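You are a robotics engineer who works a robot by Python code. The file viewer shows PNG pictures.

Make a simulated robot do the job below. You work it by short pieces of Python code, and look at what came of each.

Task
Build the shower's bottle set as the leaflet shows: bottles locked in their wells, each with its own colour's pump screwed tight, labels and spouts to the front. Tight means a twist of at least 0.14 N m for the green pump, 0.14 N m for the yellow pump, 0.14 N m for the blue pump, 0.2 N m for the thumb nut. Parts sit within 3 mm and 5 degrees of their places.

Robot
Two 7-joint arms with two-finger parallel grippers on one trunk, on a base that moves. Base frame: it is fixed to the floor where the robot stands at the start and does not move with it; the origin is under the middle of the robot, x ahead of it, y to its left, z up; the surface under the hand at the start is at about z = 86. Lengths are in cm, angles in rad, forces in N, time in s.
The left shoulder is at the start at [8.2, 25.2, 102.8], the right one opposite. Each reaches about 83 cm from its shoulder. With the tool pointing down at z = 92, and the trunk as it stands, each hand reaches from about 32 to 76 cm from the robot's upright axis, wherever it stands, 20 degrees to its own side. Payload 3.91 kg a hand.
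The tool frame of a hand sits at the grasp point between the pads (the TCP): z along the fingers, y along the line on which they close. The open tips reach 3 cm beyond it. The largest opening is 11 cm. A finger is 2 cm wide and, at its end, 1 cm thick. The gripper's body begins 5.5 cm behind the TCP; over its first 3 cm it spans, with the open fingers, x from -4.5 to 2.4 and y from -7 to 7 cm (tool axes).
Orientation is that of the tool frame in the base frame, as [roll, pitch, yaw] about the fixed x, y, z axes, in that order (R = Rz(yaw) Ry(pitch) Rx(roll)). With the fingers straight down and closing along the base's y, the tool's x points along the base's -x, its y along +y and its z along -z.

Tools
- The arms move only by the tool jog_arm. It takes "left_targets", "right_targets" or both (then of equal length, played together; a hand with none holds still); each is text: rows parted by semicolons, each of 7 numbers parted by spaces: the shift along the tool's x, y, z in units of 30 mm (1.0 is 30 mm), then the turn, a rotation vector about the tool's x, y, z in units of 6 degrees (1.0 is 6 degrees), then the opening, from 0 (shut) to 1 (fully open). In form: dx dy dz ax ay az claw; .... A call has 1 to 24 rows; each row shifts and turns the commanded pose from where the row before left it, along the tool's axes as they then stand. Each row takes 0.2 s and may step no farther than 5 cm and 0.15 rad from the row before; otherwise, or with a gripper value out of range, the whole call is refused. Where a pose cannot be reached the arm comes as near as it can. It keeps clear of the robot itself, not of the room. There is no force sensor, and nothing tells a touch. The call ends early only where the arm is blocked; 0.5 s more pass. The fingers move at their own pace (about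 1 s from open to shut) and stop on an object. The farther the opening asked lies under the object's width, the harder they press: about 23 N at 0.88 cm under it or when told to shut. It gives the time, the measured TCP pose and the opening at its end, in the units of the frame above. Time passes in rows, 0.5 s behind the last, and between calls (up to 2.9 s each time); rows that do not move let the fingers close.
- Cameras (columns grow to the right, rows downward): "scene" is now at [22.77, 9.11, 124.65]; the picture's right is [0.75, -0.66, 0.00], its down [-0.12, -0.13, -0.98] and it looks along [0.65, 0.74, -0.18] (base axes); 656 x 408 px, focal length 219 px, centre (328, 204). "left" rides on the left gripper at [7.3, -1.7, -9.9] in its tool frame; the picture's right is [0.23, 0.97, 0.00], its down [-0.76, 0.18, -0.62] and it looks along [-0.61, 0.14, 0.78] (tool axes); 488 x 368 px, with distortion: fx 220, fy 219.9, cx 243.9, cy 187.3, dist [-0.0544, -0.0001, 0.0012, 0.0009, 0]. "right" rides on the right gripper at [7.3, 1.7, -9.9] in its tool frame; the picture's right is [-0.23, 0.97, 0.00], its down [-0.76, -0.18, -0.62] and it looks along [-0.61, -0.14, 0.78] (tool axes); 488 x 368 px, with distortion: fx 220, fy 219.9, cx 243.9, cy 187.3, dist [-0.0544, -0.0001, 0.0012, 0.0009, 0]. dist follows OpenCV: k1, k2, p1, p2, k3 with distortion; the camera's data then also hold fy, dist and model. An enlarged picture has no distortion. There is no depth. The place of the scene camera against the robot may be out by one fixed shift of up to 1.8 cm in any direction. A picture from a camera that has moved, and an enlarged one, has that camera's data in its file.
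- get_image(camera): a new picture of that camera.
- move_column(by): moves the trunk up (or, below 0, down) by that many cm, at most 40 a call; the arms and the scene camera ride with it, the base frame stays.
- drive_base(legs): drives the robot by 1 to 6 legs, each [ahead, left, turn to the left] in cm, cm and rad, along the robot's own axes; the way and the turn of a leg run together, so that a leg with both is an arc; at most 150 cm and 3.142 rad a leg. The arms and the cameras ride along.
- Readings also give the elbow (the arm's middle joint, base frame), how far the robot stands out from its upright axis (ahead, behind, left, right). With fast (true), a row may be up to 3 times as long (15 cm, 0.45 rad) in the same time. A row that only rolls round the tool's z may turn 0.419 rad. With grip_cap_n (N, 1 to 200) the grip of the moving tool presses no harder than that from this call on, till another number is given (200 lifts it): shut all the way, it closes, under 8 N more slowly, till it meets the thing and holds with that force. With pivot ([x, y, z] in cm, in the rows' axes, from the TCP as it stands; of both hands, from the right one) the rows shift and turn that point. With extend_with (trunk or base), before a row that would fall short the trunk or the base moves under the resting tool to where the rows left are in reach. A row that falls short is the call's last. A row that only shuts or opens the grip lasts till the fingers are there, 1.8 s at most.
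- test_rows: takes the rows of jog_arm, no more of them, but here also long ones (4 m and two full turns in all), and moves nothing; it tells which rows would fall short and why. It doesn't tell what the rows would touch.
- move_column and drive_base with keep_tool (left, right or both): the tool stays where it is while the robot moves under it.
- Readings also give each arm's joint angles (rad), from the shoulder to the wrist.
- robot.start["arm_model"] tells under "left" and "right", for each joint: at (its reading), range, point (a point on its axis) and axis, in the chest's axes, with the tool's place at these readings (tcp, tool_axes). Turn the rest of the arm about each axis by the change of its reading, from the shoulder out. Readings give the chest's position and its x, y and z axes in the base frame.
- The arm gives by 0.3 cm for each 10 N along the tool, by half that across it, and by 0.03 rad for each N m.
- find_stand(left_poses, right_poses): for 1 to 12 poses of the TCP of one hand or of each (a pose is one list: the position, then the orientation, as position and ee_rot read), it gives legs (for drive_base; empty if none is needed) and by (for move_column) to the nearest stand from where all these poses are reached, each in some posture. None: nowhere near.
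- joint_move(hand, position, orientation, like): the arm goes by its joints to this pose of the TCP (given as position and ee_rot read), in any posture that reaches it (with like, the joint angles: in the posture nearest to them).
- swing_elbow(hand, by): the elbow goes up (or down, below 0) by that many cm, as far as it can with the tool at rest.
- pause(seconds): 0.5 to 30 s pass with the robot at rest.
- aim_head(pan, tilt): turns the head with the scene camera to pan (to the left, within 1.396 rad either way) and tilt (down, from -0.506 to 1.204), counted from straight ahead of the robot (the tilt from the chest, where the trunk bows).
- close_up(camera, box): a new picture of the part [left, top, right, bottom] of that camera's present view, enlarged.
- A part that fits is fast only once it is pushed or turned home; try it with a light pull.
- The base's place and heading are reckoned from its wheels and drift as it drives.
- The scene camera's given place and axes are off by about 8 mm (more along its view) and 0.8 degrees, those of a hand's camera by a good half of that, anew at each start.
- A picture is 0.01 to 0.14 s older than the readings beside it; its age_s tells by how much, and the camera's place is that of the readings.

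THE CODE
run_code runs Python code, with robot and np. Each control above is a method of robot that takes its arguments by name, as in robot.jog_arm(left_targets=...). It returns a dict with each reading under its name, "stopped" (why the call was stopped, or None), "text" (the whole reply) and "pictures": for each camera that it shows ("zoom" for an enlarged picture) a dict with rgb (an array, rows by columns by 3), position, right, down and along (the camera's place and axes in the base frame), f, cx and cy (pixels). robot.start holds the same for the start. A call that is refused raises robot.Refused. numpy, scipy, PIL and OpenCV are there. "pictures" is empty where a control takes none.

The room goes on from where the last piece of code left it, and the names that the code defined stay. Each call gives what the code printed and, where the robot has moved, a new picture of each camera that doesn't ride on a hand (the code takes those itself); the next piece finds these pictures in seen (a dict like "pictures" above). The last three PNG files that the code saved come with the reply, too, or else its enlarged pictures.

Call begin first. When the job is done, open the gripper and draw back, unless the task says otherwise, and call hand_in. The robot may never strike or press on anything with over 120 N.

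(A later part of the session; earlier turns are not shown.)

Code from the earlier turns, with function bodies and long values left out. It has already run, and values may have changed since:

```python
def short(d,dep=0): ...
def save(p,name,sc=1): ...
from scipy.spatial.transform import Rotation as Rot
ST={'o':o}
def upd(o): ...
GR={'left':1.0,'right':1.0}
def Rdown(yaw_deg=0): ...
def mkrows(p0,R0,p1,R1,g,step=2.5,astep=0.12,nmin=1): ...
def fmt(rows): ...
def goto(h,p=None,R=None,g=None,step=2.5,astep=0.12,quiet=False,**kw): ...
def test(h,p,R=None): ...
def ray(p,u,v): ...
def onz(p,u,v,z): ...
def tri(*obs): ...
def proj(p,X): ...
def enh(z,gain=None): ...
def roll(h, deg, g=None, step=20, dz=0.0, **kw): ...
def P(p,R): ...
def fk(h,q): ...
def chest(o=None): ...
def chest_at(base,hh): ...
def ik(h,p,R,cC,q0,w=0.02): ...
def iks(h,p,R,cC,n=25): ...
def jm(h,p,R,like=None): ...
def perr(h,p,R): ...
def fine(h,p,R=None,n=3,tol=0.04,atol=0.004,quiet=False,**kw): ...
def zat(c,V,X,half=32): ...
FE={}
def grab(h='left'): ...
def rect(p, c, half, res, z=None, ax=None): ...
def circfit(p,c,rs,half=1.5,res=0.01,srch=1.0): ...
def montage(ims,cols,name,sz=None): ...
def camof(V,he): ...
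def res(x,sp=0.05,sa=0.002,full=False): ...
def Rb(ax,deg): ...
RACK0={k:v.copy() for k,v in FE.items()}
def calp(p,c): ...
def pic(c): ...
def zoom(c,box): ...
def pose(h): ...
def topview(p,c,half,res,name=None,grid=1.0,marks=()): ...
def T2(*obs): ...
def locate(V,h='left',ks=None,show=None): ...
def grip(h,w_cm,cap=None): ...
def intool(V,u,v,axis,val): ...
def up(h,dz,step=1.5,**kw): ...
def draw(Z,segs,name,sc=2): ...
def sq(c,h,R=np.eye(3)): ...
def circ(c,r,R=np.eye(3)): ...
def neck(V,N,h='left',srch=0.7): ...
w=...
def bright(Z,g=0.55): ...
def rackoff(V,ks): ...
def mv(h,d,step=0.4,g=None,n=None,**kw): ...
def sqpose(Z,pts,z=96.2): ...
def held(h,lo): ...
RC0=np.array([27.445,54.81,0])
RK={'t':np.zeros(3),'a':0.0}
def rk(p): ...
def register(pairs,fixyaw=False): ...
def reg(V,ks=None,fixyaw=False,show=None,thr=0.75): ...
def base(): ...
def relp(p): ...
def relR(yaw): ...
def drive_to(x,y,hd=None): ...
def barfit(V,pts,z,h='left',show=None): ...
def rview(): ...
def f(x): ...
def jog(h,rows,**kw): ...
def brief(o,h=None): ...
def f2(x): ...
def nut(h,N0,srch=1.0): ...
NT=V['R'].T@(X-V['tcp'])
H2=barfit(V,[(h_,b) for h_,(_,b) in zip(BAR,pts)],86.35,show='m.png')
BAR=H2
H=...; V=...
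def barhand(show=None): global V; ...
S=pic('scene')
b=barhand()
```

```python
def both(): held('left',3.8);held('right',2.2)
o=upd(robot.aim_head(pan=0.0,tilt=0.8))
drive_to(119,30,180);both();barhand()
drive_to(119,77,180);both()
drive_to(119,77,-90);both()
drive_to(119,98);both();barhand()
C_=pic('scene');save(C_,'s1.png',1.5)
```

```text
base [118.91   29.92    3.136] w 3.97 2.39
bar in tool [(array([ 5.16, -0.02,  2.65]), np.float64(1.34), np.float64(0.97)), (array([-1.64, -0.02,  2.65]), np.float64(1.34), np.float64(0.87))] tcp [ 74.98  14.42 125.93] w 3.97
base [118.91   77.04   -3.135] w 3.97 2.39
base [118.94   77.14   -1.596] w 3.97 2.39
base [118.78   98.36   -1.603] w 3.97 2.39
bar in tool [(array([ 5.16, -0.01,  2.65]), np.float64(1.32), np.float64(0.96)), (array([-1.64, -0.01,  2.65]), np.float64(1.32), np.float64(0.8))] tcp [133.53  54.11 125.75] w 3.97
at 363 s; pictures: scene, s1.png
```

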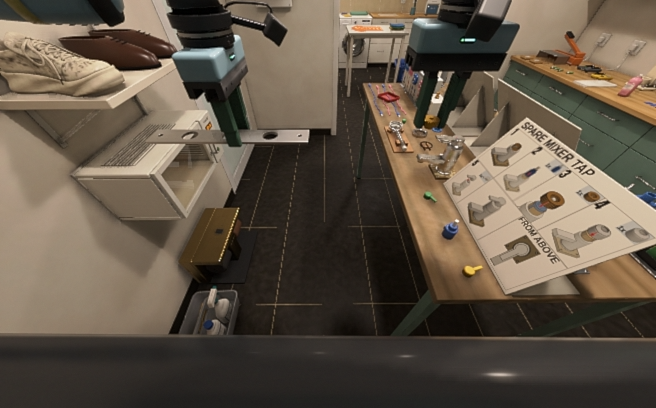

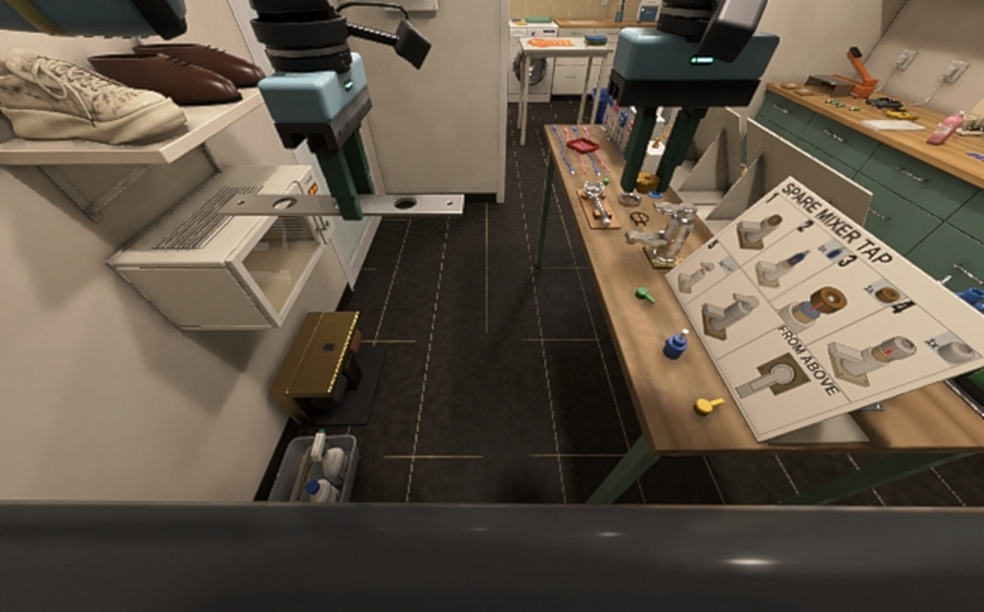

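```python
print('corner',onz(C_,654/1.5,450/1.5,86).round(1),onz(C_,545/1.5,125/1.5,86).round(1))
drive_to(50,101);both()
drive_to(-20,101);both()
drive_to(-20,84,0);both()
drive_to(-16,40,0);both();barhand()
o=upd(robot.aim_head(pan=0.2,tilt=0.8))
C_=pic('scene');Z=zoom('scene',(220,150,420,330));save(Z,'z0.png',1.5)
```

```text
corner [91.  66.8 86. ] [ 86. -96.  86.]
base [ 49.18  101.19   -1.607] w 3.97 2.39
base [-21.46  101.21   -1.613] w 3.97 2.39
base [-1.967e+01  8.492e+01 -6.000e-03] w 3.97 2.39
base [-16.13  39.71   0.  ] w 3.97 2.39
bar in tool [(array([ 5.18, -0.03,  2.65]), np.float64(1.34), np.float64(0.96)), (array([-1.63, -0.  ,  2.65]), np.float64(1.32), np.float64(0.89))] tcp [ 27.39  55.52 125.88] w 3.97
at 388 s; pictures: scene, z0.png
```

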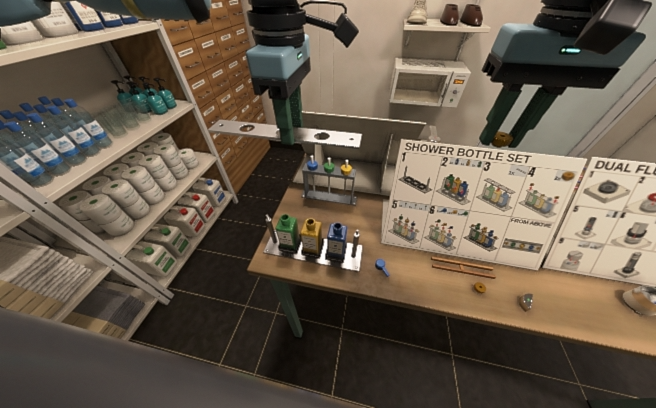

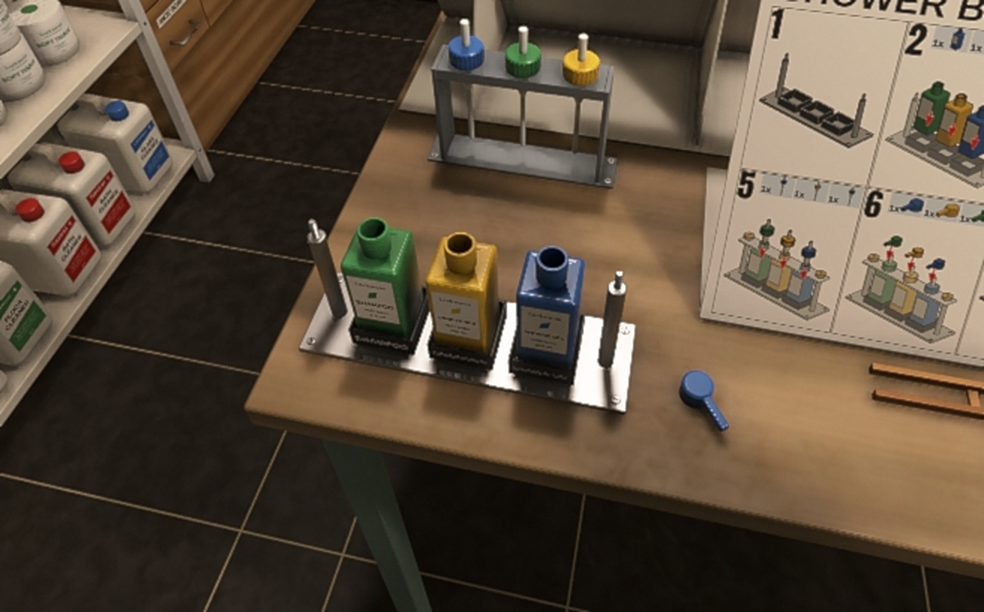

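```python
g=lambda u,v,z:onz(Z,u/1.5,v/1.5,z)
register([(RACK0['t2'],g(313,222,98.83)),(RACK0['t1'],g(619,273,98.83)),(RACK0['s3'],g(311,342,86.65)),(RACK0['s1'],g(616,399,86.65)),(RACK0['s2'],g(625,329,86.65))])
print('blue spout',g(697,383,88).round(1),g(724,427,87.5).round(1),'H',g(874,370,86.5).round(1),g(874,395,86.5).round(1),'edge',g(800,520,86).round(1),'leaflet',g(701,318,86).round(1))
NP=rk([25.5,27.5,87.3]);print(NP)
o=goto('right',[NP[0],NP[1],100],Rdown(0),step=2.5);held('right',2.2)
V=pic('right');save(V,'r.png',1.5)
```

```text
rack t [ 1.41 -1.9   0.  ] yaw -0.23 res 0.16
blue spout [27.4 33.6 88. ] [24.3 31.3 87.5] H [32.5 18.9 86.5] [30.1 19.1 86.5] edge [18.9 25.5 86. ] leaflet [35.2 33.2 86. ]
[26.79693361 25.60657481 87.3       ]
right [26.62, 25.8, 99.95] [-3.141, 0.001, -3.139] w 2.39 q [2.03, 0.466, -2.199, 1.813, 1.763, -1.051, 1.203]
at 391 s; pictures: scene, r.png
```

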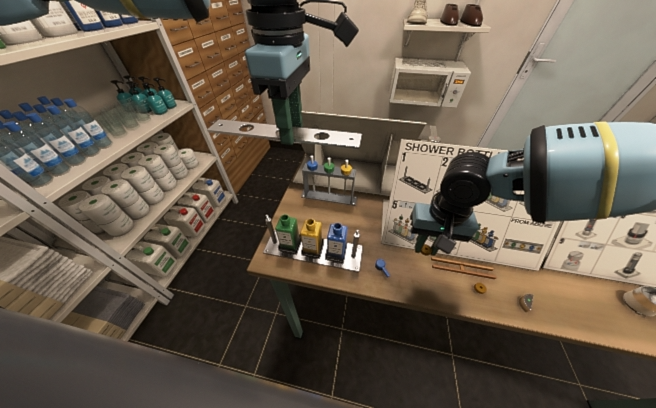

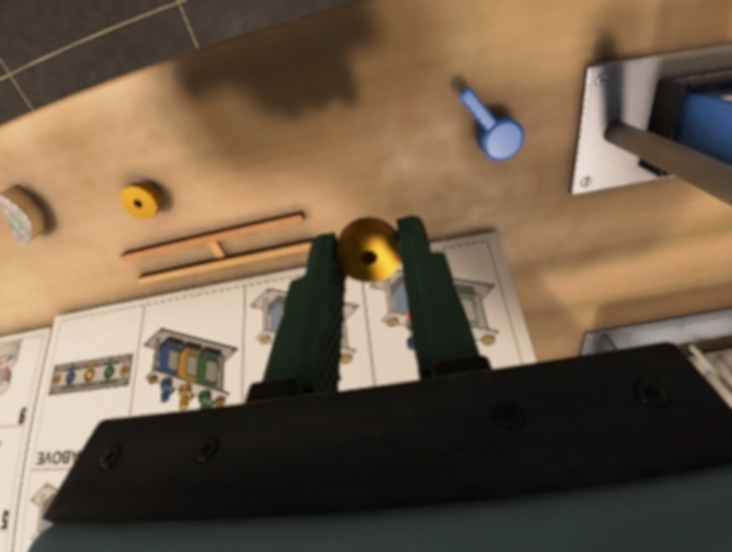

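```python
V=pic('right');X=nut('right',w(NT))
o=goto('right',[26.3,24.5,91],Rdown(0),step=1.5,quiet=True)
o=goto('right',[26.3,24.5,89.1],Rdown(0),step=0.4)
V=pic('right');X=nut('right',w(NT))
o=grip('right',4.2)
o=up('right',6,1.5);NUT2=nut('right',np.array([26.3,24.5,87.3]))
o=goto('right',[26,22,108],step=2.5,quiet=True)
o=goto('right',relp([40,-26,124]),relR(0),step=3)
drive_to(-11.5,24,0);held('left',3.8);barhand()
```

```text
nut [26.45 25.55 97.97] 0.34 0.75 in tool [ 0.03 -0.07  1.84] tcp [26.48 25.63 99.81]
right [26.21, 24.53, 89.17] [-3.14, -0.004, -3.14] w 2.39 q [1.761, 0.461, -2.201, 1.702, 1.543, -0.969, 1.23]
nut [26.08 24.4  87.37] 0.34 0.67 in tool [ 0.03 -0.08  1.84] tcp [26.11 24.48 89.21]
width 4.18 None
nut [26.12 24.4  87.3 ] 0.34 1.0 in tool [0.07 0.04 7.85] tcp [26.2  24.37 95.15]
right [24.01, 13.31, 123.84] [3.139, -0.002, -3.139] w 4.24 q [2.4, 0.869, -1.953, 1.854, 2.033, -1.616, 0.908]
base [-11.73  23.8   -0.  ] w 3.97 4.24
bar in tool [(array([ 5.18, -0.03,  2.65]), np.float64(1.34), np.float64(0.97)), (array([-1.62, -0.01,  2.65]), np.float64(1.33), np.float64(0.81))] tcp [ 31.92  39.93 125.93] w 3.97
at 402 s; pictures: scene, 813_zoom.png, 820_zoom.png, 821_zoom.png
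```

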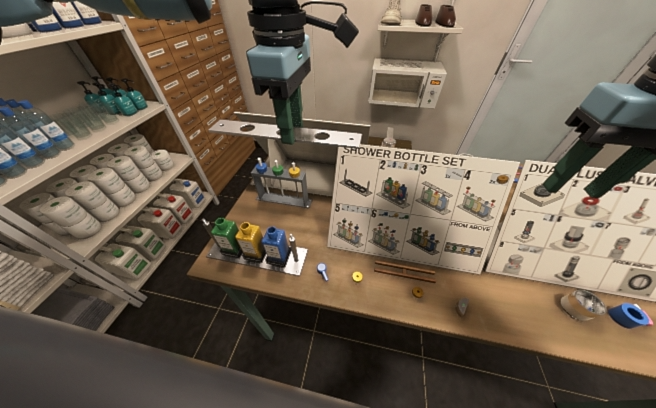

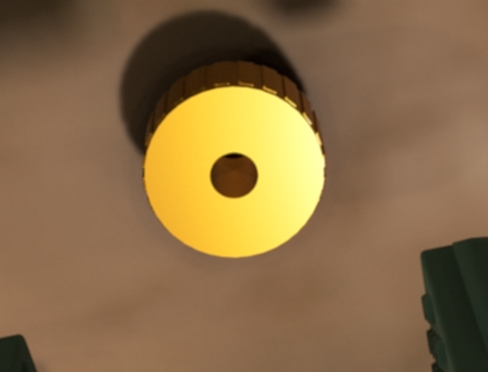

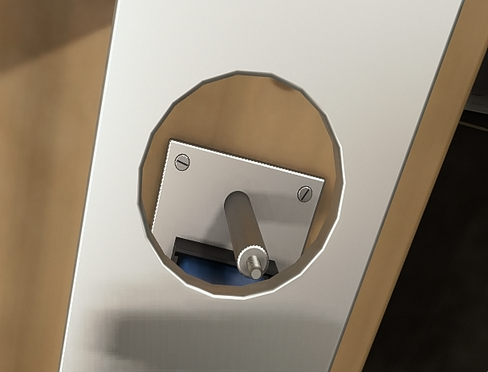

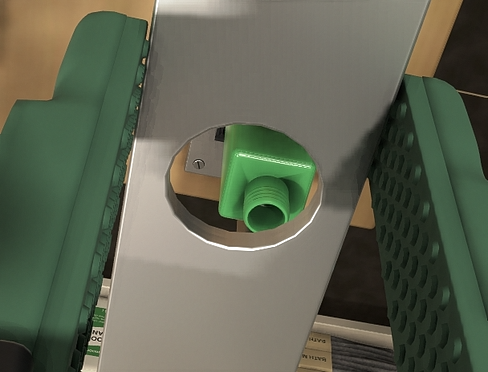

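```python
NECK0={'g':np.array([27.415,61.595,99.3]),'y':np.array([27.365,54.835,99.3]),'b':np.array([27.485,47.965,99.3])}
o=goto('left',[34.5,45,110],Rdown(90),step=2);barhand()
V=pic('left');save(V,'l.png',2)
lo=locate(V,show='m.png')
for k in NECK0: X=neck(V,rk(NECK0[k]),srch=1.0);print(k,(X-rk(NECK0[k])).round(2))
```

```text
left [34.56, 44.84, 109.9] [3.139, -0.001, -1.575] w 3.97 q [2.065, 0.682, -1.979, 1.726, 1.827, -1.363, 2.531]
bar in tool [(array([ 5.18, -0.02,  2.65]), np.float64(1.34), np.float64(0.96)), (array([-1.66,  0.  ,  2.65]), np.float64(1.35), np.float64(0.8))] tcp [ 34.63  44.77 109.94] w 3.97
s1 [24.39 40.51 86.66] [-1.12  0.65  0.  ] 0.38 0.7
s2 [30.97 40.5  86.64] [-1.11  0.66  0.  ] 0.38 0.6
s3 [26.24 67.   86.64] [0.62 1.03 0.  ] 0.42 0.21
s4 [31.47 65.37 86.65] [-0.73 -0.58  0.  ] 0.38 0.3
t1 [28.73 42.2  98.82] [-0.09  1.08  0.  ] 0.19 0.44
t2 [29.65 64.01 98.84] [ 0.75 -0.67  0.  ] 0.2 0.25
neck [27.87 59.79 99.3 ] 0.97 0.37 in tool [-15.     6.78  10.66]
g [-0.98  0.09  0.  ]
neck [29.46 52.98 99.3 ] 0.94 0.2 in tool [-8.2   5.18 10.65]
y [0.68 0.05 0.  ]
neck [27.97 46.46 99.3 ] 0.95 0.42 in tool [-1.67  6.65 10.65]
b [-0.89  0.4   0.  ]
at 404 s; pictures: scene, l.png, m.png
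```

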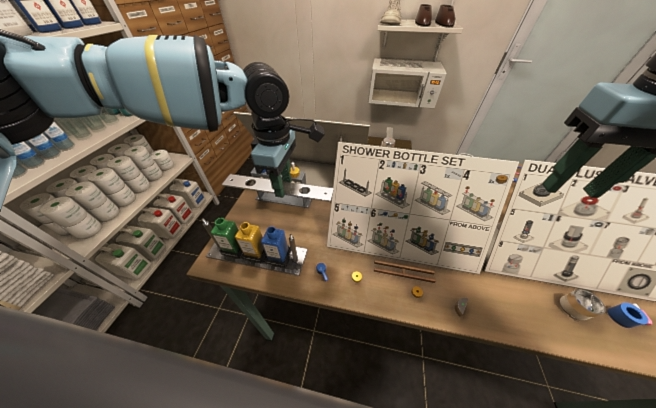

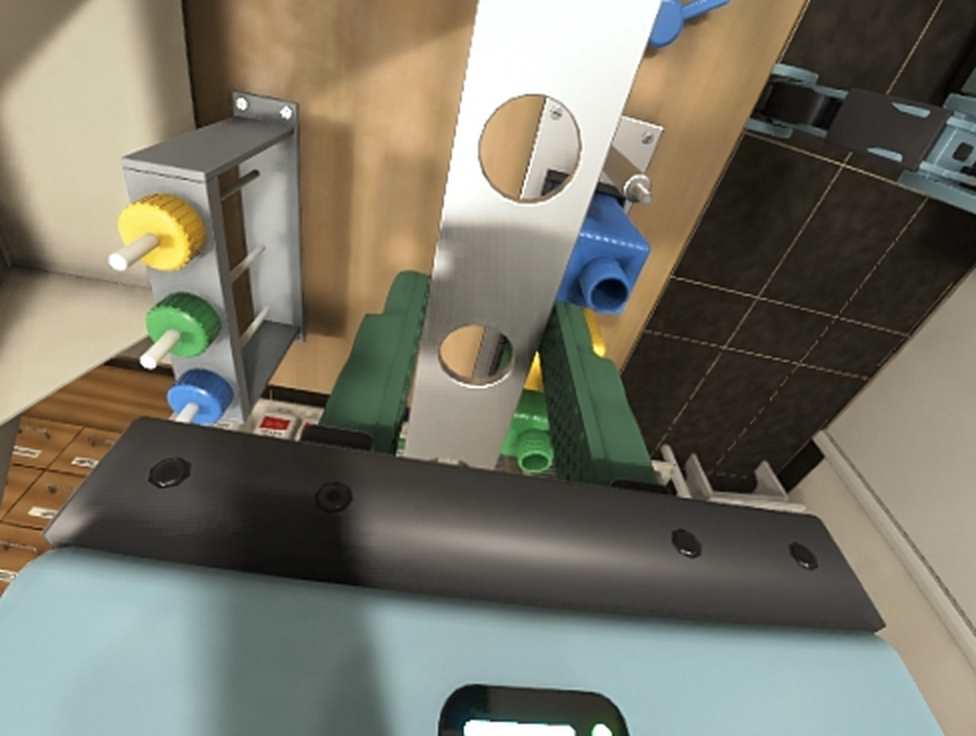

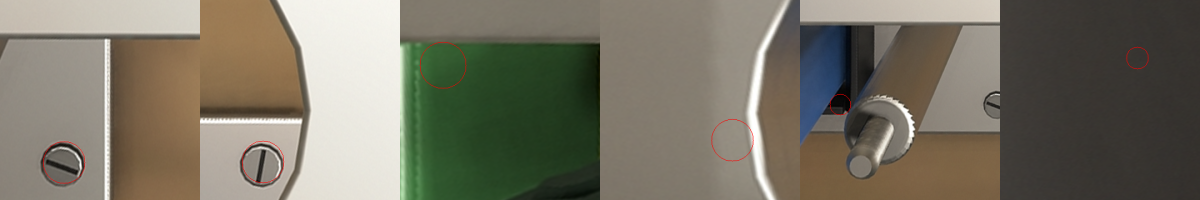

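```python
def shift(d):
    RK['t']=RK['t']+np.array([d[0],d[1],0])
    for k in FE: FE[k]=rk(RACK0[k])
shift([-1.2,0.68])
def regall(V,ks,ns,fixyaw=False,thr=0.75):
    lo=locate(V,ks=ks) if ks else {};pr=[(RACK0[k],X) for k,(X,sc) in lo.items() if sc>thr]
    for k in ns:
        N=rk(NECK0[k]);Z=zat('left',V,N,half=45);X,r,sc,im=circfit(Z,N,np.arange(0.93,1.0,0.01),half=2,srch=0.6);print(k,X.round(2),(X-N).round(2),round(r,2),round(sc,2))
        if sc>thr: pr.append((NECK0[k],X))
    register(pr,fixyaw)
regall(V,['s1','s2','t1'],['g','b'])
o=goto('left',[38,50,113],Rdown(60),step=2)
V=pic('left');regall(V,['s1','s2','t1','t2'],['g','y','b']);save(V,'l.png',1.5)
```

```text
s1 [24.35 40.54 86.66] [ 0.04 -0.01  0.  ] 0.4 0.95
s2 [30.91 40.53 86.64] [0.02 0.02 0.  ] 0.39 0.95
t1 [27.62 41.83 98.82] [0.   0.02 0.  ] 0.19 0.94
g [27.67 60.36 99.3 ] [ 0.02 -0.02  0.  ] 0.97 0.79
b [27.69 46.71 99.3 ] [ 0.02 -0.03  0.  ] 0.95 0.85
rack t [ 0.23 -1.22  0.  ] yaw -0.22 res 0.03
left [38.04, 50.26, 112.85] [-3.14, 0.003, -2.091] w 3.97 q [2.049, 0.74, -1.908, 1.567, 1.824, -1.478, 1.826]
t2 [27.88 64.98 98.84] [ 0.16 -0.38  0.  ] 0.19 0.35
g [27.73 60.38 99.3 ] [0.07 0.01 0.  ] 0.96 0.86
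y [27.67 53.65 99.3 ] [0.07 0.03 0.  ] 0.96 0.9
b [27.75 46.79 99.3 ] [0.07 0.05 0.  ] 0.94 0.87
rack t [ 0.3 -1.2  0. ] yaw -0.22 res 0.02
at 406 s; pictures: scene, l.png
```

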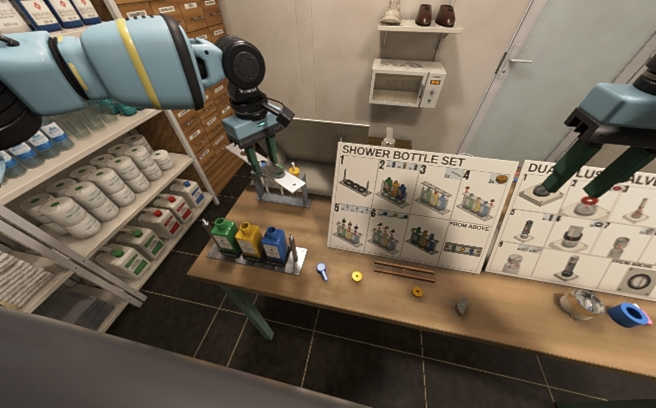

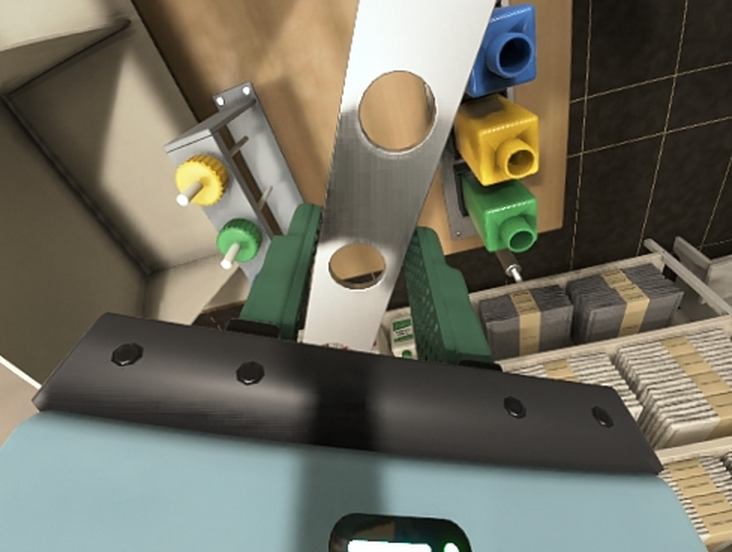

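```python
BC_T=np.array([-1.635,0,2.65]);BAX=np.array([1,-0.0035,0])
def barpose(z):
    R=Rdown(90+RK['a']-0.2);c=rk(RC0+[0,0,z]);return c-R@BC_T,R
def barcheck(name=None,ns=('y','b')):
    global V
    V=pic('left');print('tilt/yaw',Rot.from_matrix(V['R']@barpose(0)[1].T).as_rotvec().round(4))
    regall(V,[],list(ns),True,thr=0.45)
    for k,s_ in(('t1',11.78),('t2',-11.78)): print(k,'hole-stud',(w(BC_T+BAX*s_+[0,0,0.35])-FE[k]).round(2))
    if name:
        Z=zoom('left',(150,20,390,210))
        draw(Z,[(circ(rk(NECK0[k]),1.13),(255,0,0)) for k in 'yb']+[(circ(w(BC_T+BAX*s_),1.33,V['R']),(0,255,255)) for s_ in(0,6.8)],name)
p_,R_=barpose(106)
o=goto('left',p_,R_,step=2,quiet=True)
p_,R_=barpose(100.2)
o=goto('left',p_,R_,step=1);barhand()
barcheck('z0.png')
S=pic('scene');save(zat('scene',S,rk(RC0+[0,0,98]),half=36),'z1.png',2)
```

```text
left [27.61, 52.09, 102.94] [-3.14, 0.006, -1.583] w 3.97 q [2.023, 0.965, -2.084, 2.028, 1.618, -1.274, 2.571]
bar in tool [(array([ 5.18, -0.02,  2.65]), np.float64(1.34), np.float64(0.97)), (array([-1.66, -0.  ,  2.65]), np.float64(1.35), np.float64(0.75))] tcp [ 27.64  51.97 102.96] w 3.97
tilt/yaw [ 0.008  -0.0033 -0.0035]
y [27.49 53.84 99.3 ] [-0.18  0.2   0.  ] 0.94 0.65
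b [27.51 46.87 99.3 ] [-0.25  0.1   0.  ] 0.99 0.47
rack t [ 0.09 -1.04  0.  ] yaw -0.22 res 0.05
t1 hole-stud [ 0.09 -0.14  1.06]
t2 hole-stud [ 0.18 -0.14  1.23]
at 409 s; pictures: scene, z0.png, z1.png
```

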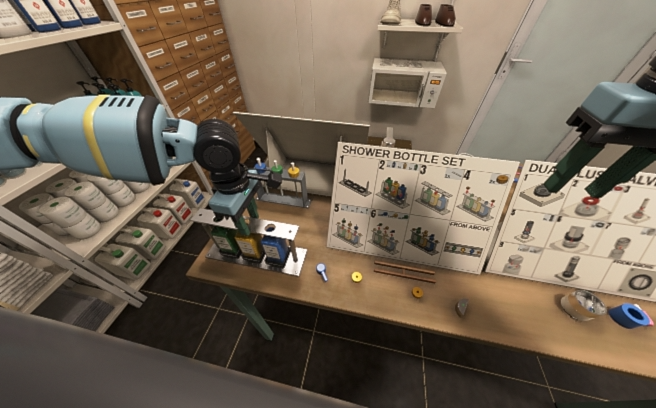

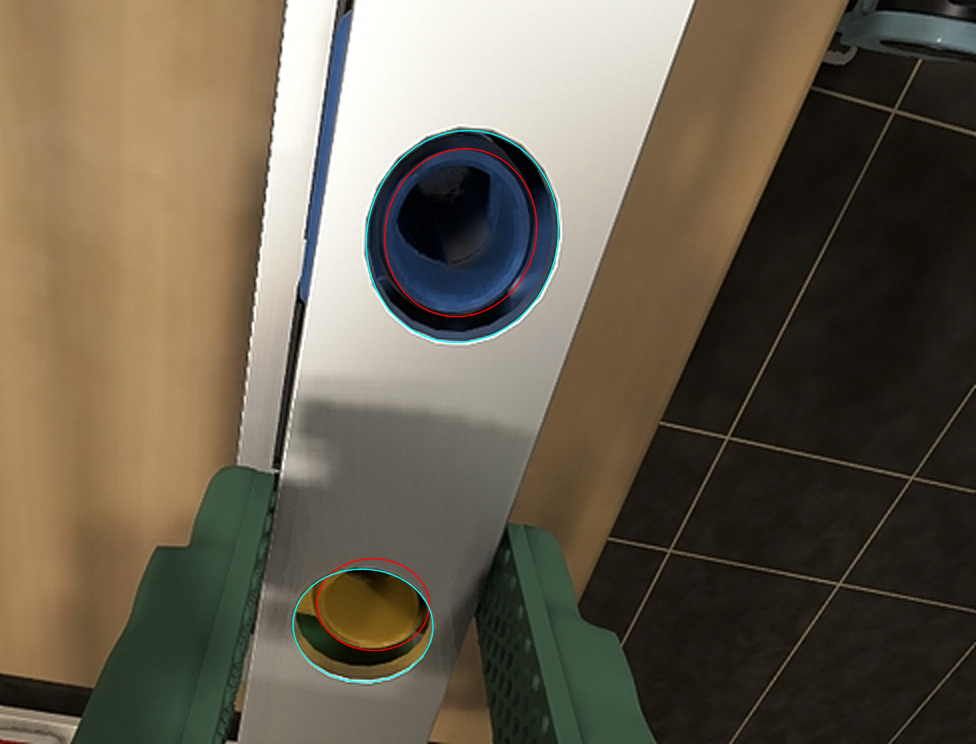

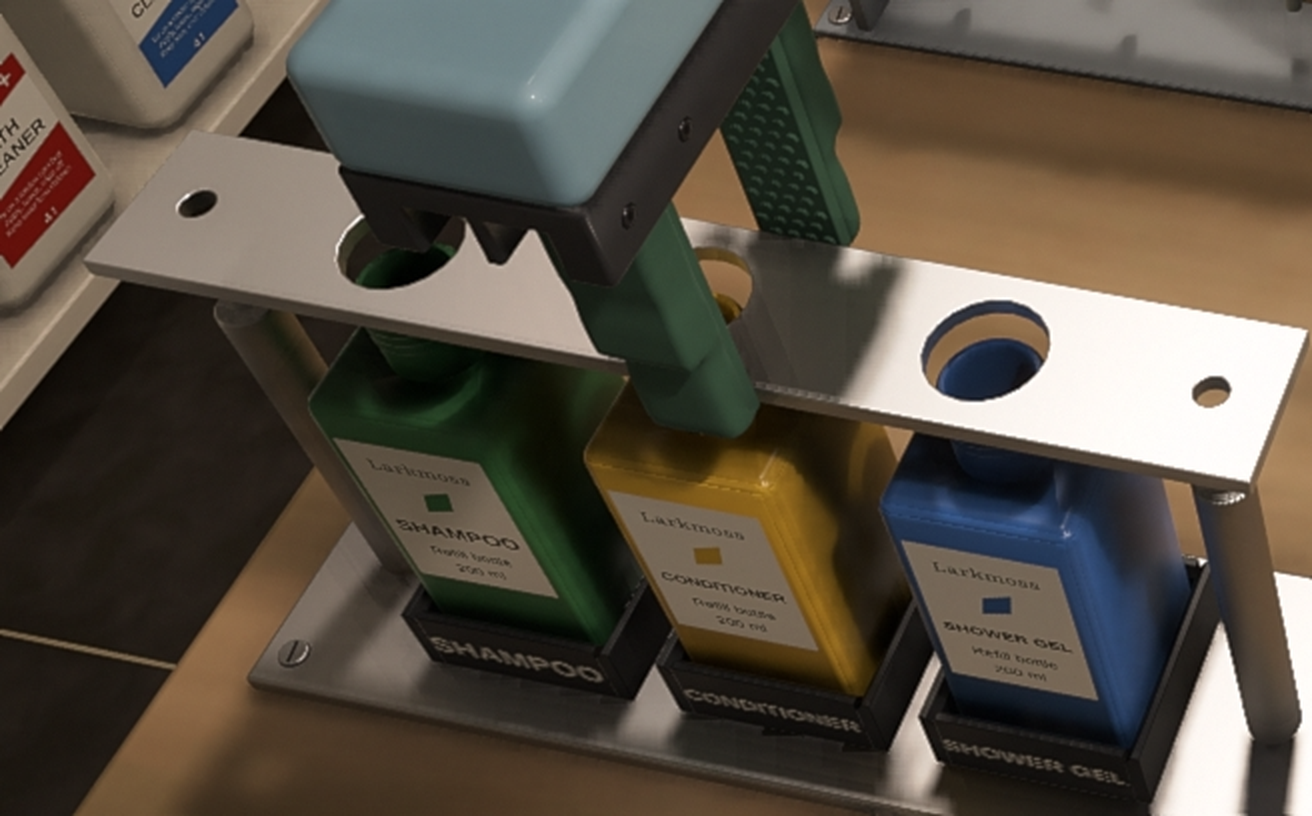

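```python
def circfit2(p,c,rs,half=2.0,res=0.01,srch=0.6,ch=None):
    q=dict(p);a=p['rgb'].astype(np.float32)
    a=a[...,ch] if ch is not None else a.mean(2)
    a=np.clip(255*(a/255.)**0.5,0,255);q['rgb']=np.repeat(a[...,None],3,2).astype(np.uint8)
    return circfit(q,c,rs,half,res,srch)
p_,R_=barpose(99.7);R_=Rb('x',-0.15)@R_
o=goto('left',p_,R_,step=0.3)
def barcheck2():
    global V
    V=pic('left');print('tilt/yaw',Rot.from_matrix(V['R']@barpose(0)[1].T).as_rotvec().round(4),V['tcp'].round(2))
    ims=[]
    for k,s_,ch in(('b',6.8,2),('y',0,0)):
        N=rk(NECK0[k]);Z=zat('left',V,N,half=45)
        for rs in(np.arange(0.93,1.0,0.01),np.arange(1.08,1.18,0.01)):
            X,r,sc,im=circfit2(Z,N,rs,ch=ch,srch=0.4);ims.append(im);print(k,round(r,2),round(sc,2),'hole - ideal',(w(BC_T+BAX*s_+[0,0,0.35])-X+(N-rk(RC0+[0,-s_,99.3]))).round(2))
    montage(ims,4,'m.png',(300,300))
barcheck2()
```

```text
left [27.64, 52.15, 102.29] [-3.138, -0.003, -1.575] w 3.97 q [2.007, 0.972, -2.086, 2.025, 1.607, -1.258, 2.573]
tilt/yaw [-0.0005 -0.0028  0.0043] [ 27.74  52.06 102.31]
b 0.99 0.59 hole - ideal [ 0.15 -0.06  0.01]
b 1.09 0.97 hole - ideal [ 0.06 -0.    0.01]
y 0.99 0.61 hole - ideal [ 0.12 -0.02  0.01]
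y 1.09 0.91 hole - ideal [0.04 0.02 0.01]
at 410 s; pictures: scene, m.png
```

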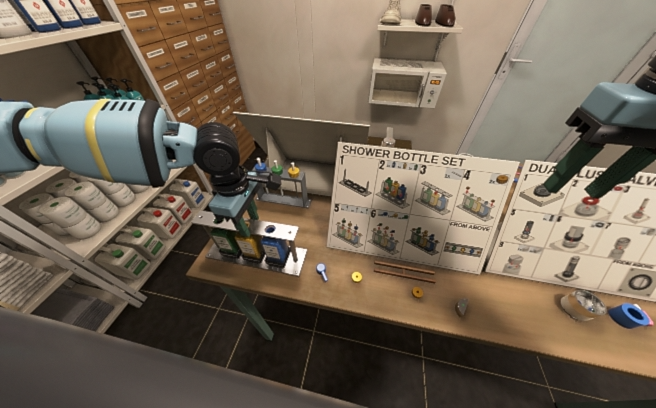

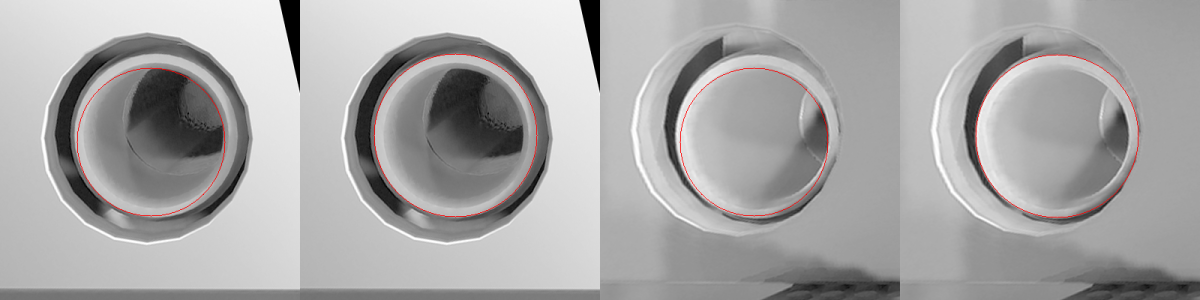

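```python
def turn_small(h,d,yaw_rad=0.0):
    R=pose(h)[1];return jog(h,[[*(R.T@np.array(d)/3),*(np.degrees(R.T@np.array([0,0,yaw_rad]))/6),GR[h]]])
o=turn_small('left',[-0.05,0,-0.35],-0.003);barcheck2()
for i in range(3):
    o=mv('left',[0,0,-0.35]);b=barhand()
    if abs(b[0][1]-1.34)>0.025 or abs(b[0][0][0]-5.18)>0.05: print('shift');break
S=pic('scene');save(zat('scene',S,rk(RC0+[0,0,98]),half=36),'z1.png',2)
```

```text
tilt/yaw [-0.0027 -0.0031  0.0032] [ 27.62  52.09 101.88]
b 0.99 0.61 hole - ideal [ 0.   -0.08 -0.41]
b 1.09 0.95 hole - ideal [-0.06  0.01 -0.41]
y 0.96 0.68 hole - ideal [-0.08  0.06 -0.43]
y 1.09 0.96 hole - ideal [-0.08  0.07 -0.43]
bar in tool [(array([ 5.18, -0.02,  2.65]), np.float64(1.34), np.float64(0.98)), (array([-1.66, -0.  ,  2.65]), np.float64(1.35), np.float64(0.85))] tcp [ 27.53  52.05 101.57] w 3.97
bar in tool [(array([ 5.17, -0.02,  2.65]), np.float64(1.34), np.float64(0.97)), (array([-1.66, -0.  ,  2.65]), np.float64(1.35), np.float64(0.65))] tcp [ 27.63  52.06 101.4 ] w 3.97
bar in tool [(array([ 5.12, -0.01,  2.65]), np.float64(1.36), np.float64(0.87)), (array([-1.66, -0.01,  2.65]), np.float64(1.35), np.float64(0.59))] tcp [ 27.67  51.9  100.89] w 3.97
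shift
at 413 s; pictures: scene, m.png, z1.png
```

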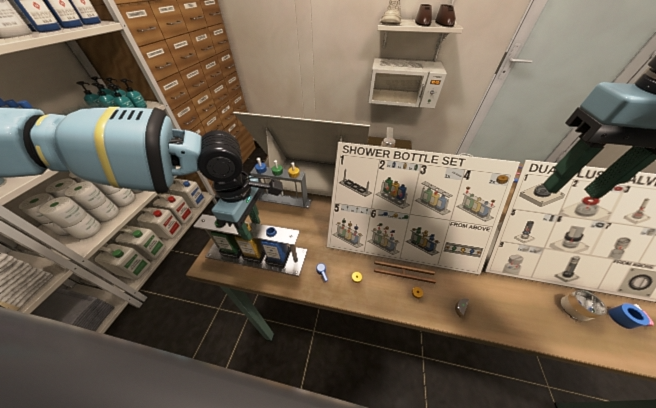

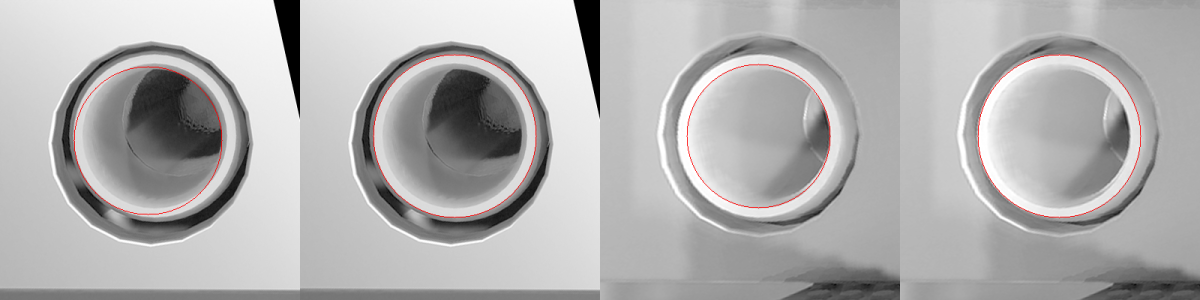

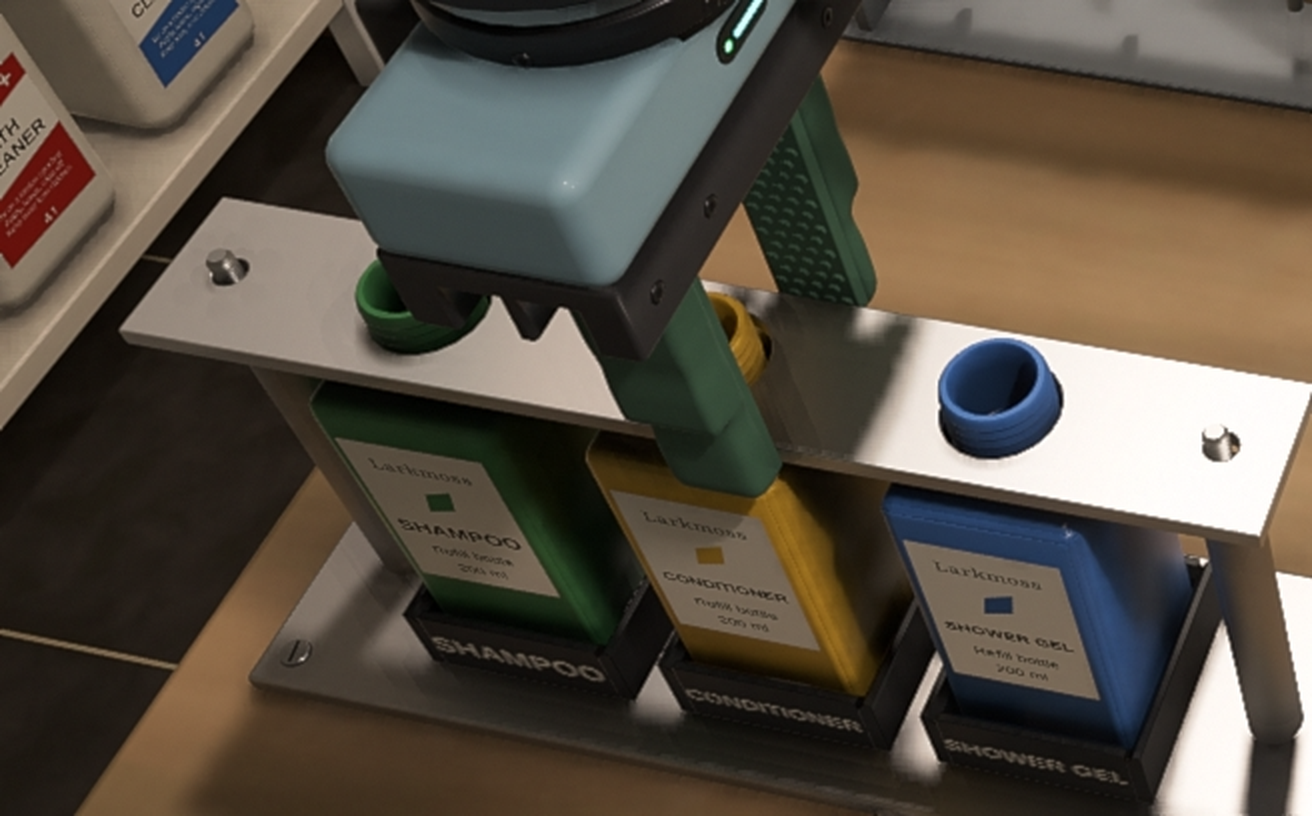

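```python
for i in range(3):
    o=mv('left',[0,0.03,-0.3]);b=barhand()
o=grip('left',5.5)
o=up('left',7,1.5)
o=goto('left',rk([27.5,54,111]),Rdown(0),astep=0.14)
V=pic('left');regall(V,['s1','s3','t1','t2'],['g','y','b'])
Z=zoom('left',(110,20,390,200));save(Z,'z0.png',2)
for k in('t1','t2'): save(zat('left',V,FE[k],half=32),k+'.png',1.2)
```

```text
bar in tool [(array([ 4.98, -0.03,  2.65]), np.float64(1.32), np.float64(0.77)), (array([-1.66, -0.01,  2.65]), np.float64(1.35), np.float64(0.57))] tcp [ 27.55  52.17 100.64] w 3.97
bar in tool [(array([4.82, 0.04, 2.65]), np.float64(1.25), np.float64(0.73)), (array([-1.66, -0.01,  2.65]), np.float64(1.35), np.float64(0.53))] tcp [ 27.41  52.05 100.33] w 3.97
bar in tool [(array([4.8 , 0.12, 2.65]), np.float64(1.27), np.float64(0.72)), (array([-1.65, -0.01,  2.65]), np.float64(1.35), np.float64(0.53))] tcp [ 27.53  52.03 100.11] w 3.97
width 5.44 None
left [27.57, 53.14, 111.19] [3.141, 0.004, 3.14] w 5.44 q [2.11, 1.028, -1.939, 2.019, 1.751, -1.468, 0.944]
s1 [24.33 40.66 86.66] [ 0.14 -0.06  0.  ] 0.4 0.93
s3 [24.37 66.83 86.64] [ 0.07 -0.    0.  ] 0.4 0.9
t1 [27.66 41.93 98.82] [ 0.16 -0.06  0.  ] 0.19 0.93
t2 [27.69 65.55 98.84] [0.11 0.   0.  ] 0.19 0.8
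g [27.65 60.55 99.3 ] [ 0.12 -0.01  0.  ] 0.97 0.9
y [27.64 53.76 99.3 ] [ 0.18 -0.03  0.  ] 0.97 0.95
b [27.7  46.87 99.3 ] [ 0.16 -0.05  0.  ] 0.97 0.98
rack t [ 0.22 -1.07  0.  ] yaw -0.1 res 0.05
at 419 s; pictures: scene, z0.png, t1.png, t2.png
```

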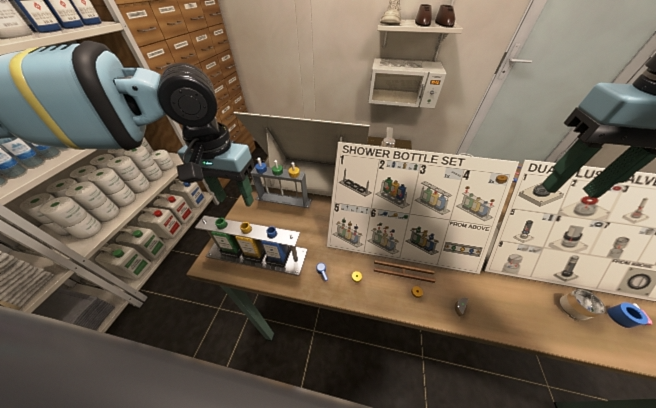

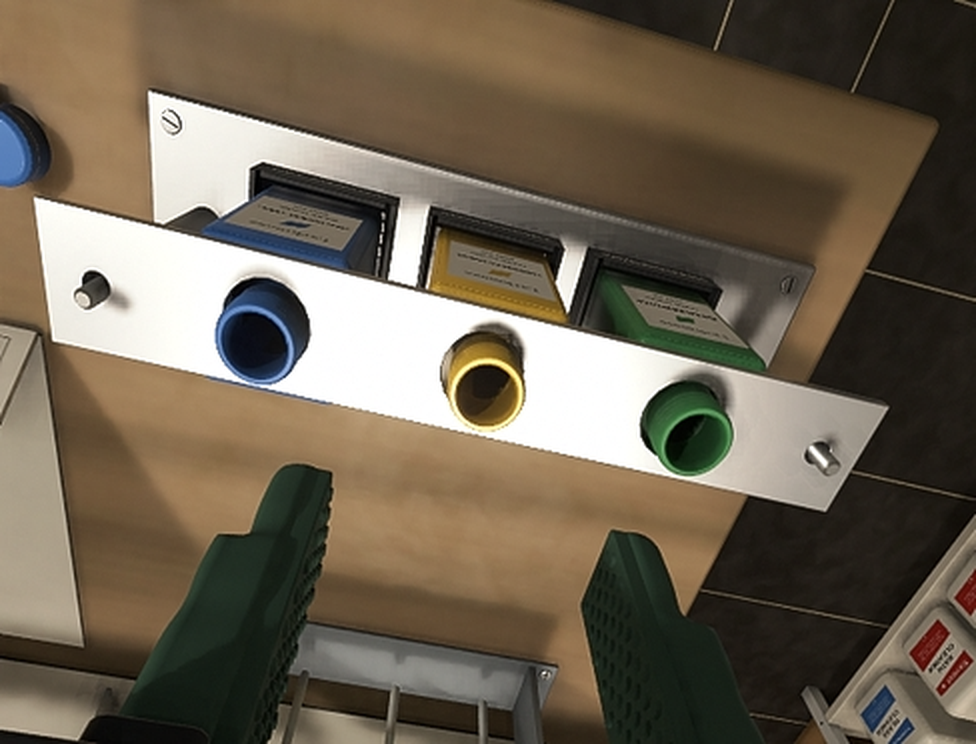

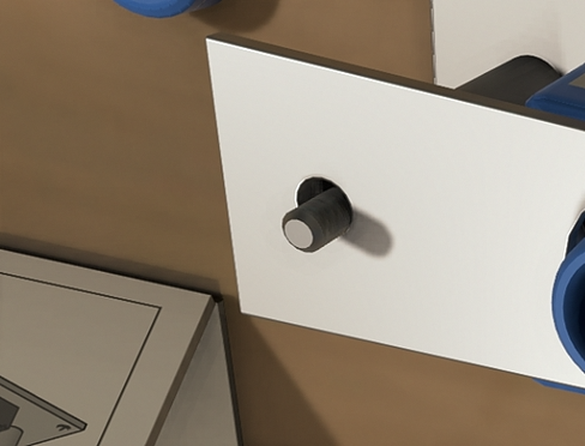

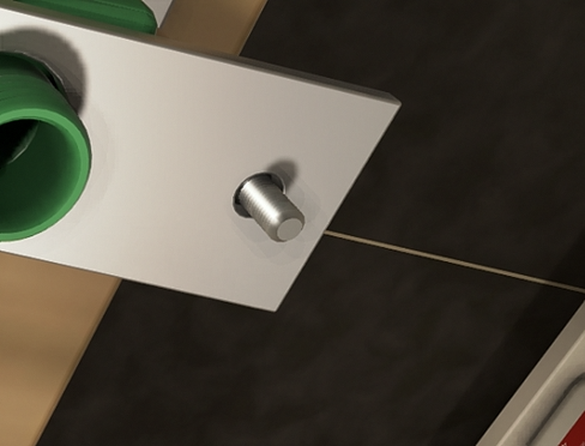

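```python
for z in(97.3,97.5,97.7):
    P_=np.array([onz(Z,u/2,v/2,z) for u,v in[(35,199),(888,406),(826,511),(53,341)]]);print(z,P_[:,:2].round(2).tolist(),np.linalg.norm(P_[0]-P_[1]).round(2),np.linalg.norm(P_[0]-P_[3]).round(2),np.linalg.norm(P_[1]-P_[2]).round(2))
S=pic('scene');save(zat('scene',S,rk(RC0+[0,0,96]),half=36),'z1.png',2)
N1=onz(S,417,292,87.3);print(N1)
o=goto('left',[27,25,108],Rdown(0),g=4.2/11,step=3,quiet=True)
test('left',[N1[0],N1[1],96],Rdown(-20))
o=goto('left',[26,10,97],Rdown(-20),step=2.5)
V=pic('left');save(V,'l.png',1.5)
```

```text
97.3 [[25.71, 40.24], [25.73, 67.1], [29.73, 67.14], [29.64, 40.22]] 26.86 3.94 4.0
97.5 [[25.66, 40.33], [25.68, 66.97], [29.65, 67.0], [29.56, 40.32]] 26.63 3.9 3.96
97.7 [[25.61, 40.43], [25.64, 66.84], [29.56, 66.87], [29.48, 40.41]] 26.41 3.87 3.93
[25.75601751  8.43283103 87.3       ]
every row is in reach
left [26.03, 9.74, 97.03] [-3.14, -0.004, 2.8] w 4.15 q [1.709, -0.232, -1.901, 1.265, 1.686, -1.257, 1.138]
at 424 s; pictures: scene, z1.png, l.png
```

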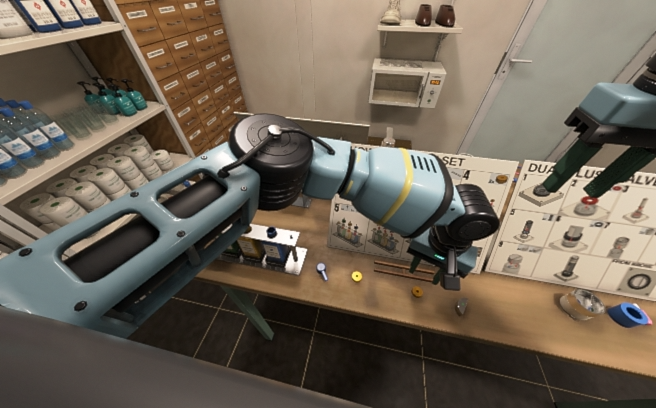

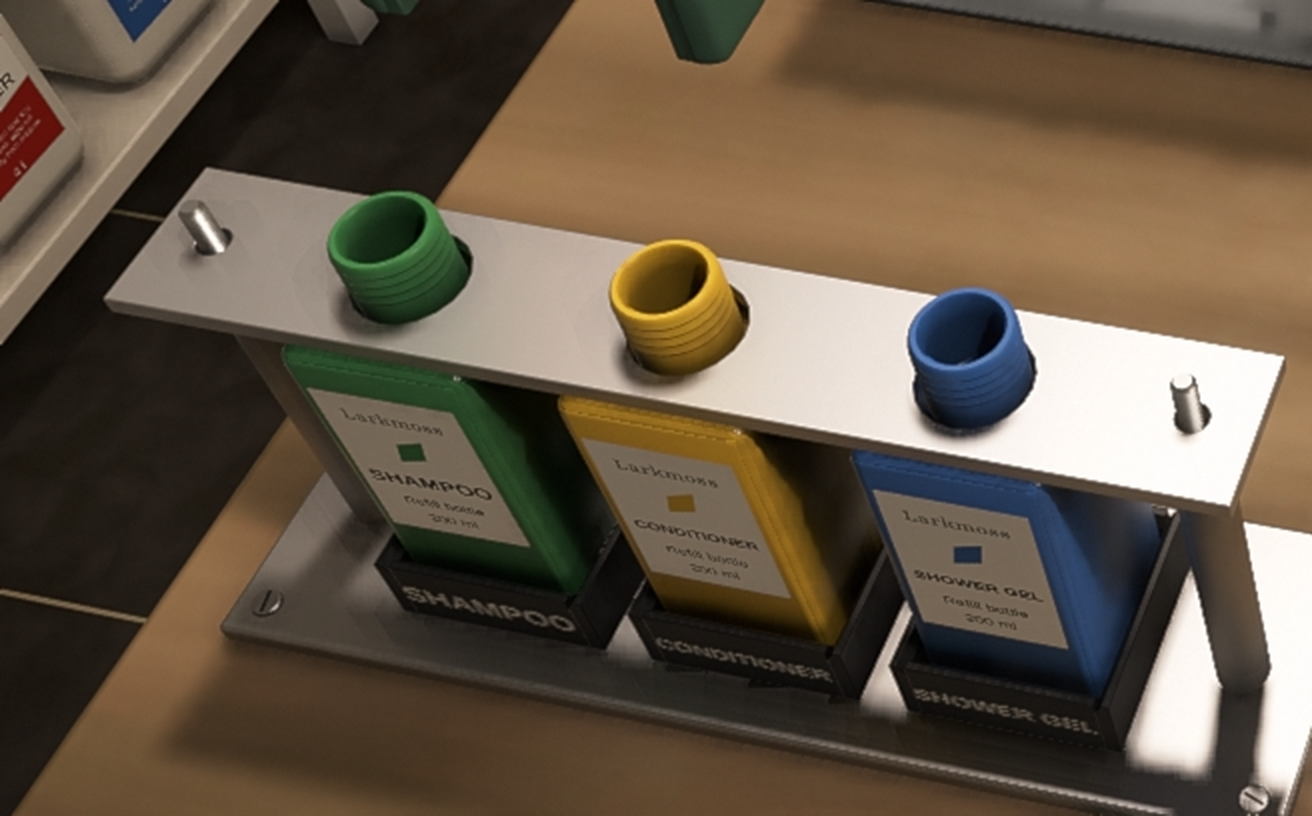

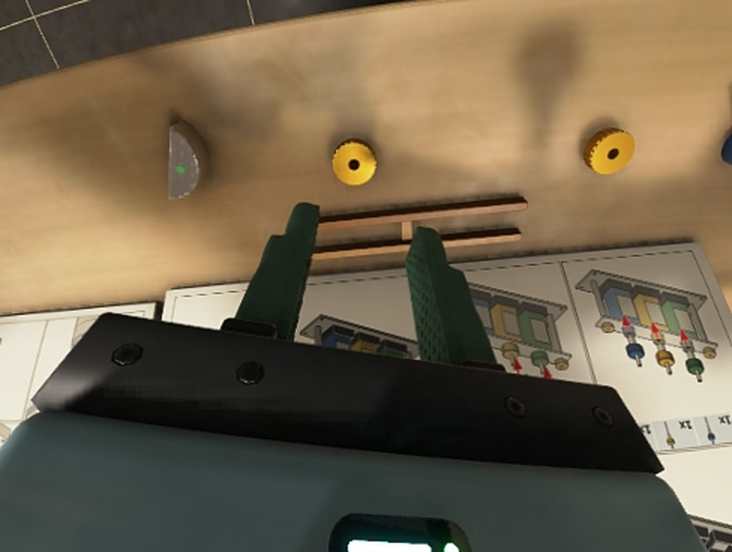

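```python
def picknut(N,yaw):
    global V
    X=nut('left',N,srch=1.2)
    o=goto('left',[X[0],X[1],91.2],Rdown(yaw),g=4.0/11,step=1.2,quiet=True);X=nut('left',X)
    o=goto('left',[X[0],X[1],89.3],Rdown(yaw),step=0.5,quiet=True);X=nut('left',X)
    V=pic('left');d=X-V['tcp']
    o=mv('left',[d[0],d[1],89.2-V['tcp'][2]]);X=nut('left',X)
    o=grip('left',0);X=nut('left',X);V=pic('left');NT=V['R'].T@(X-V['tcp'])
    o=up('left',1.5,0.4);V=pic('left');X=nut('left',w(NT));held('left',2.2)
    return NT
NT=picknut(onz(V,354/1.5,164/1.5,87.3),-20)
save(zat('left',V,w(NT),half=50),'z0.png',1.5)
S=pic('scene');save(zat('scene',S,w(NT),half=20),'z1.png',1.2)
```

```text
nut [25.02  9.28 87.3 ] 0.34 0.99 in tool [ 0.65 -0.85  9.68] tcp [25.97  9.87 96.98]
nut [25.13  9.3  87.3 ] 0.34 0.99 in tool [-0.1  -0.03  3.93] tcp [25.04  9.36 91.23]
nut [25.12  9.27 87.3 ] 0.34 0.96 in tool [ 0.06 -0.02  2.03] tcp [25.18  9.28 89.33]
nut [25.19  9.21 87.3 ] 0.34 0.95 in tool [ 0.03 -0.    1.89] tcp [25.22  9.2  89.19]
width 2.38 None
nut [25.2   9.22 87.3 ] 0.34 0.95 in tool [0.03 0.01 1.88] tcp [25.22  9.2  89.18]
nut [24.98  9.29 88.75] 0.34 0.89 in tool [0.03 0.01 1.88] tcp [25.    9.28 90.62]
at 429 s; pictures: scene, z0.png, z1.png
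```

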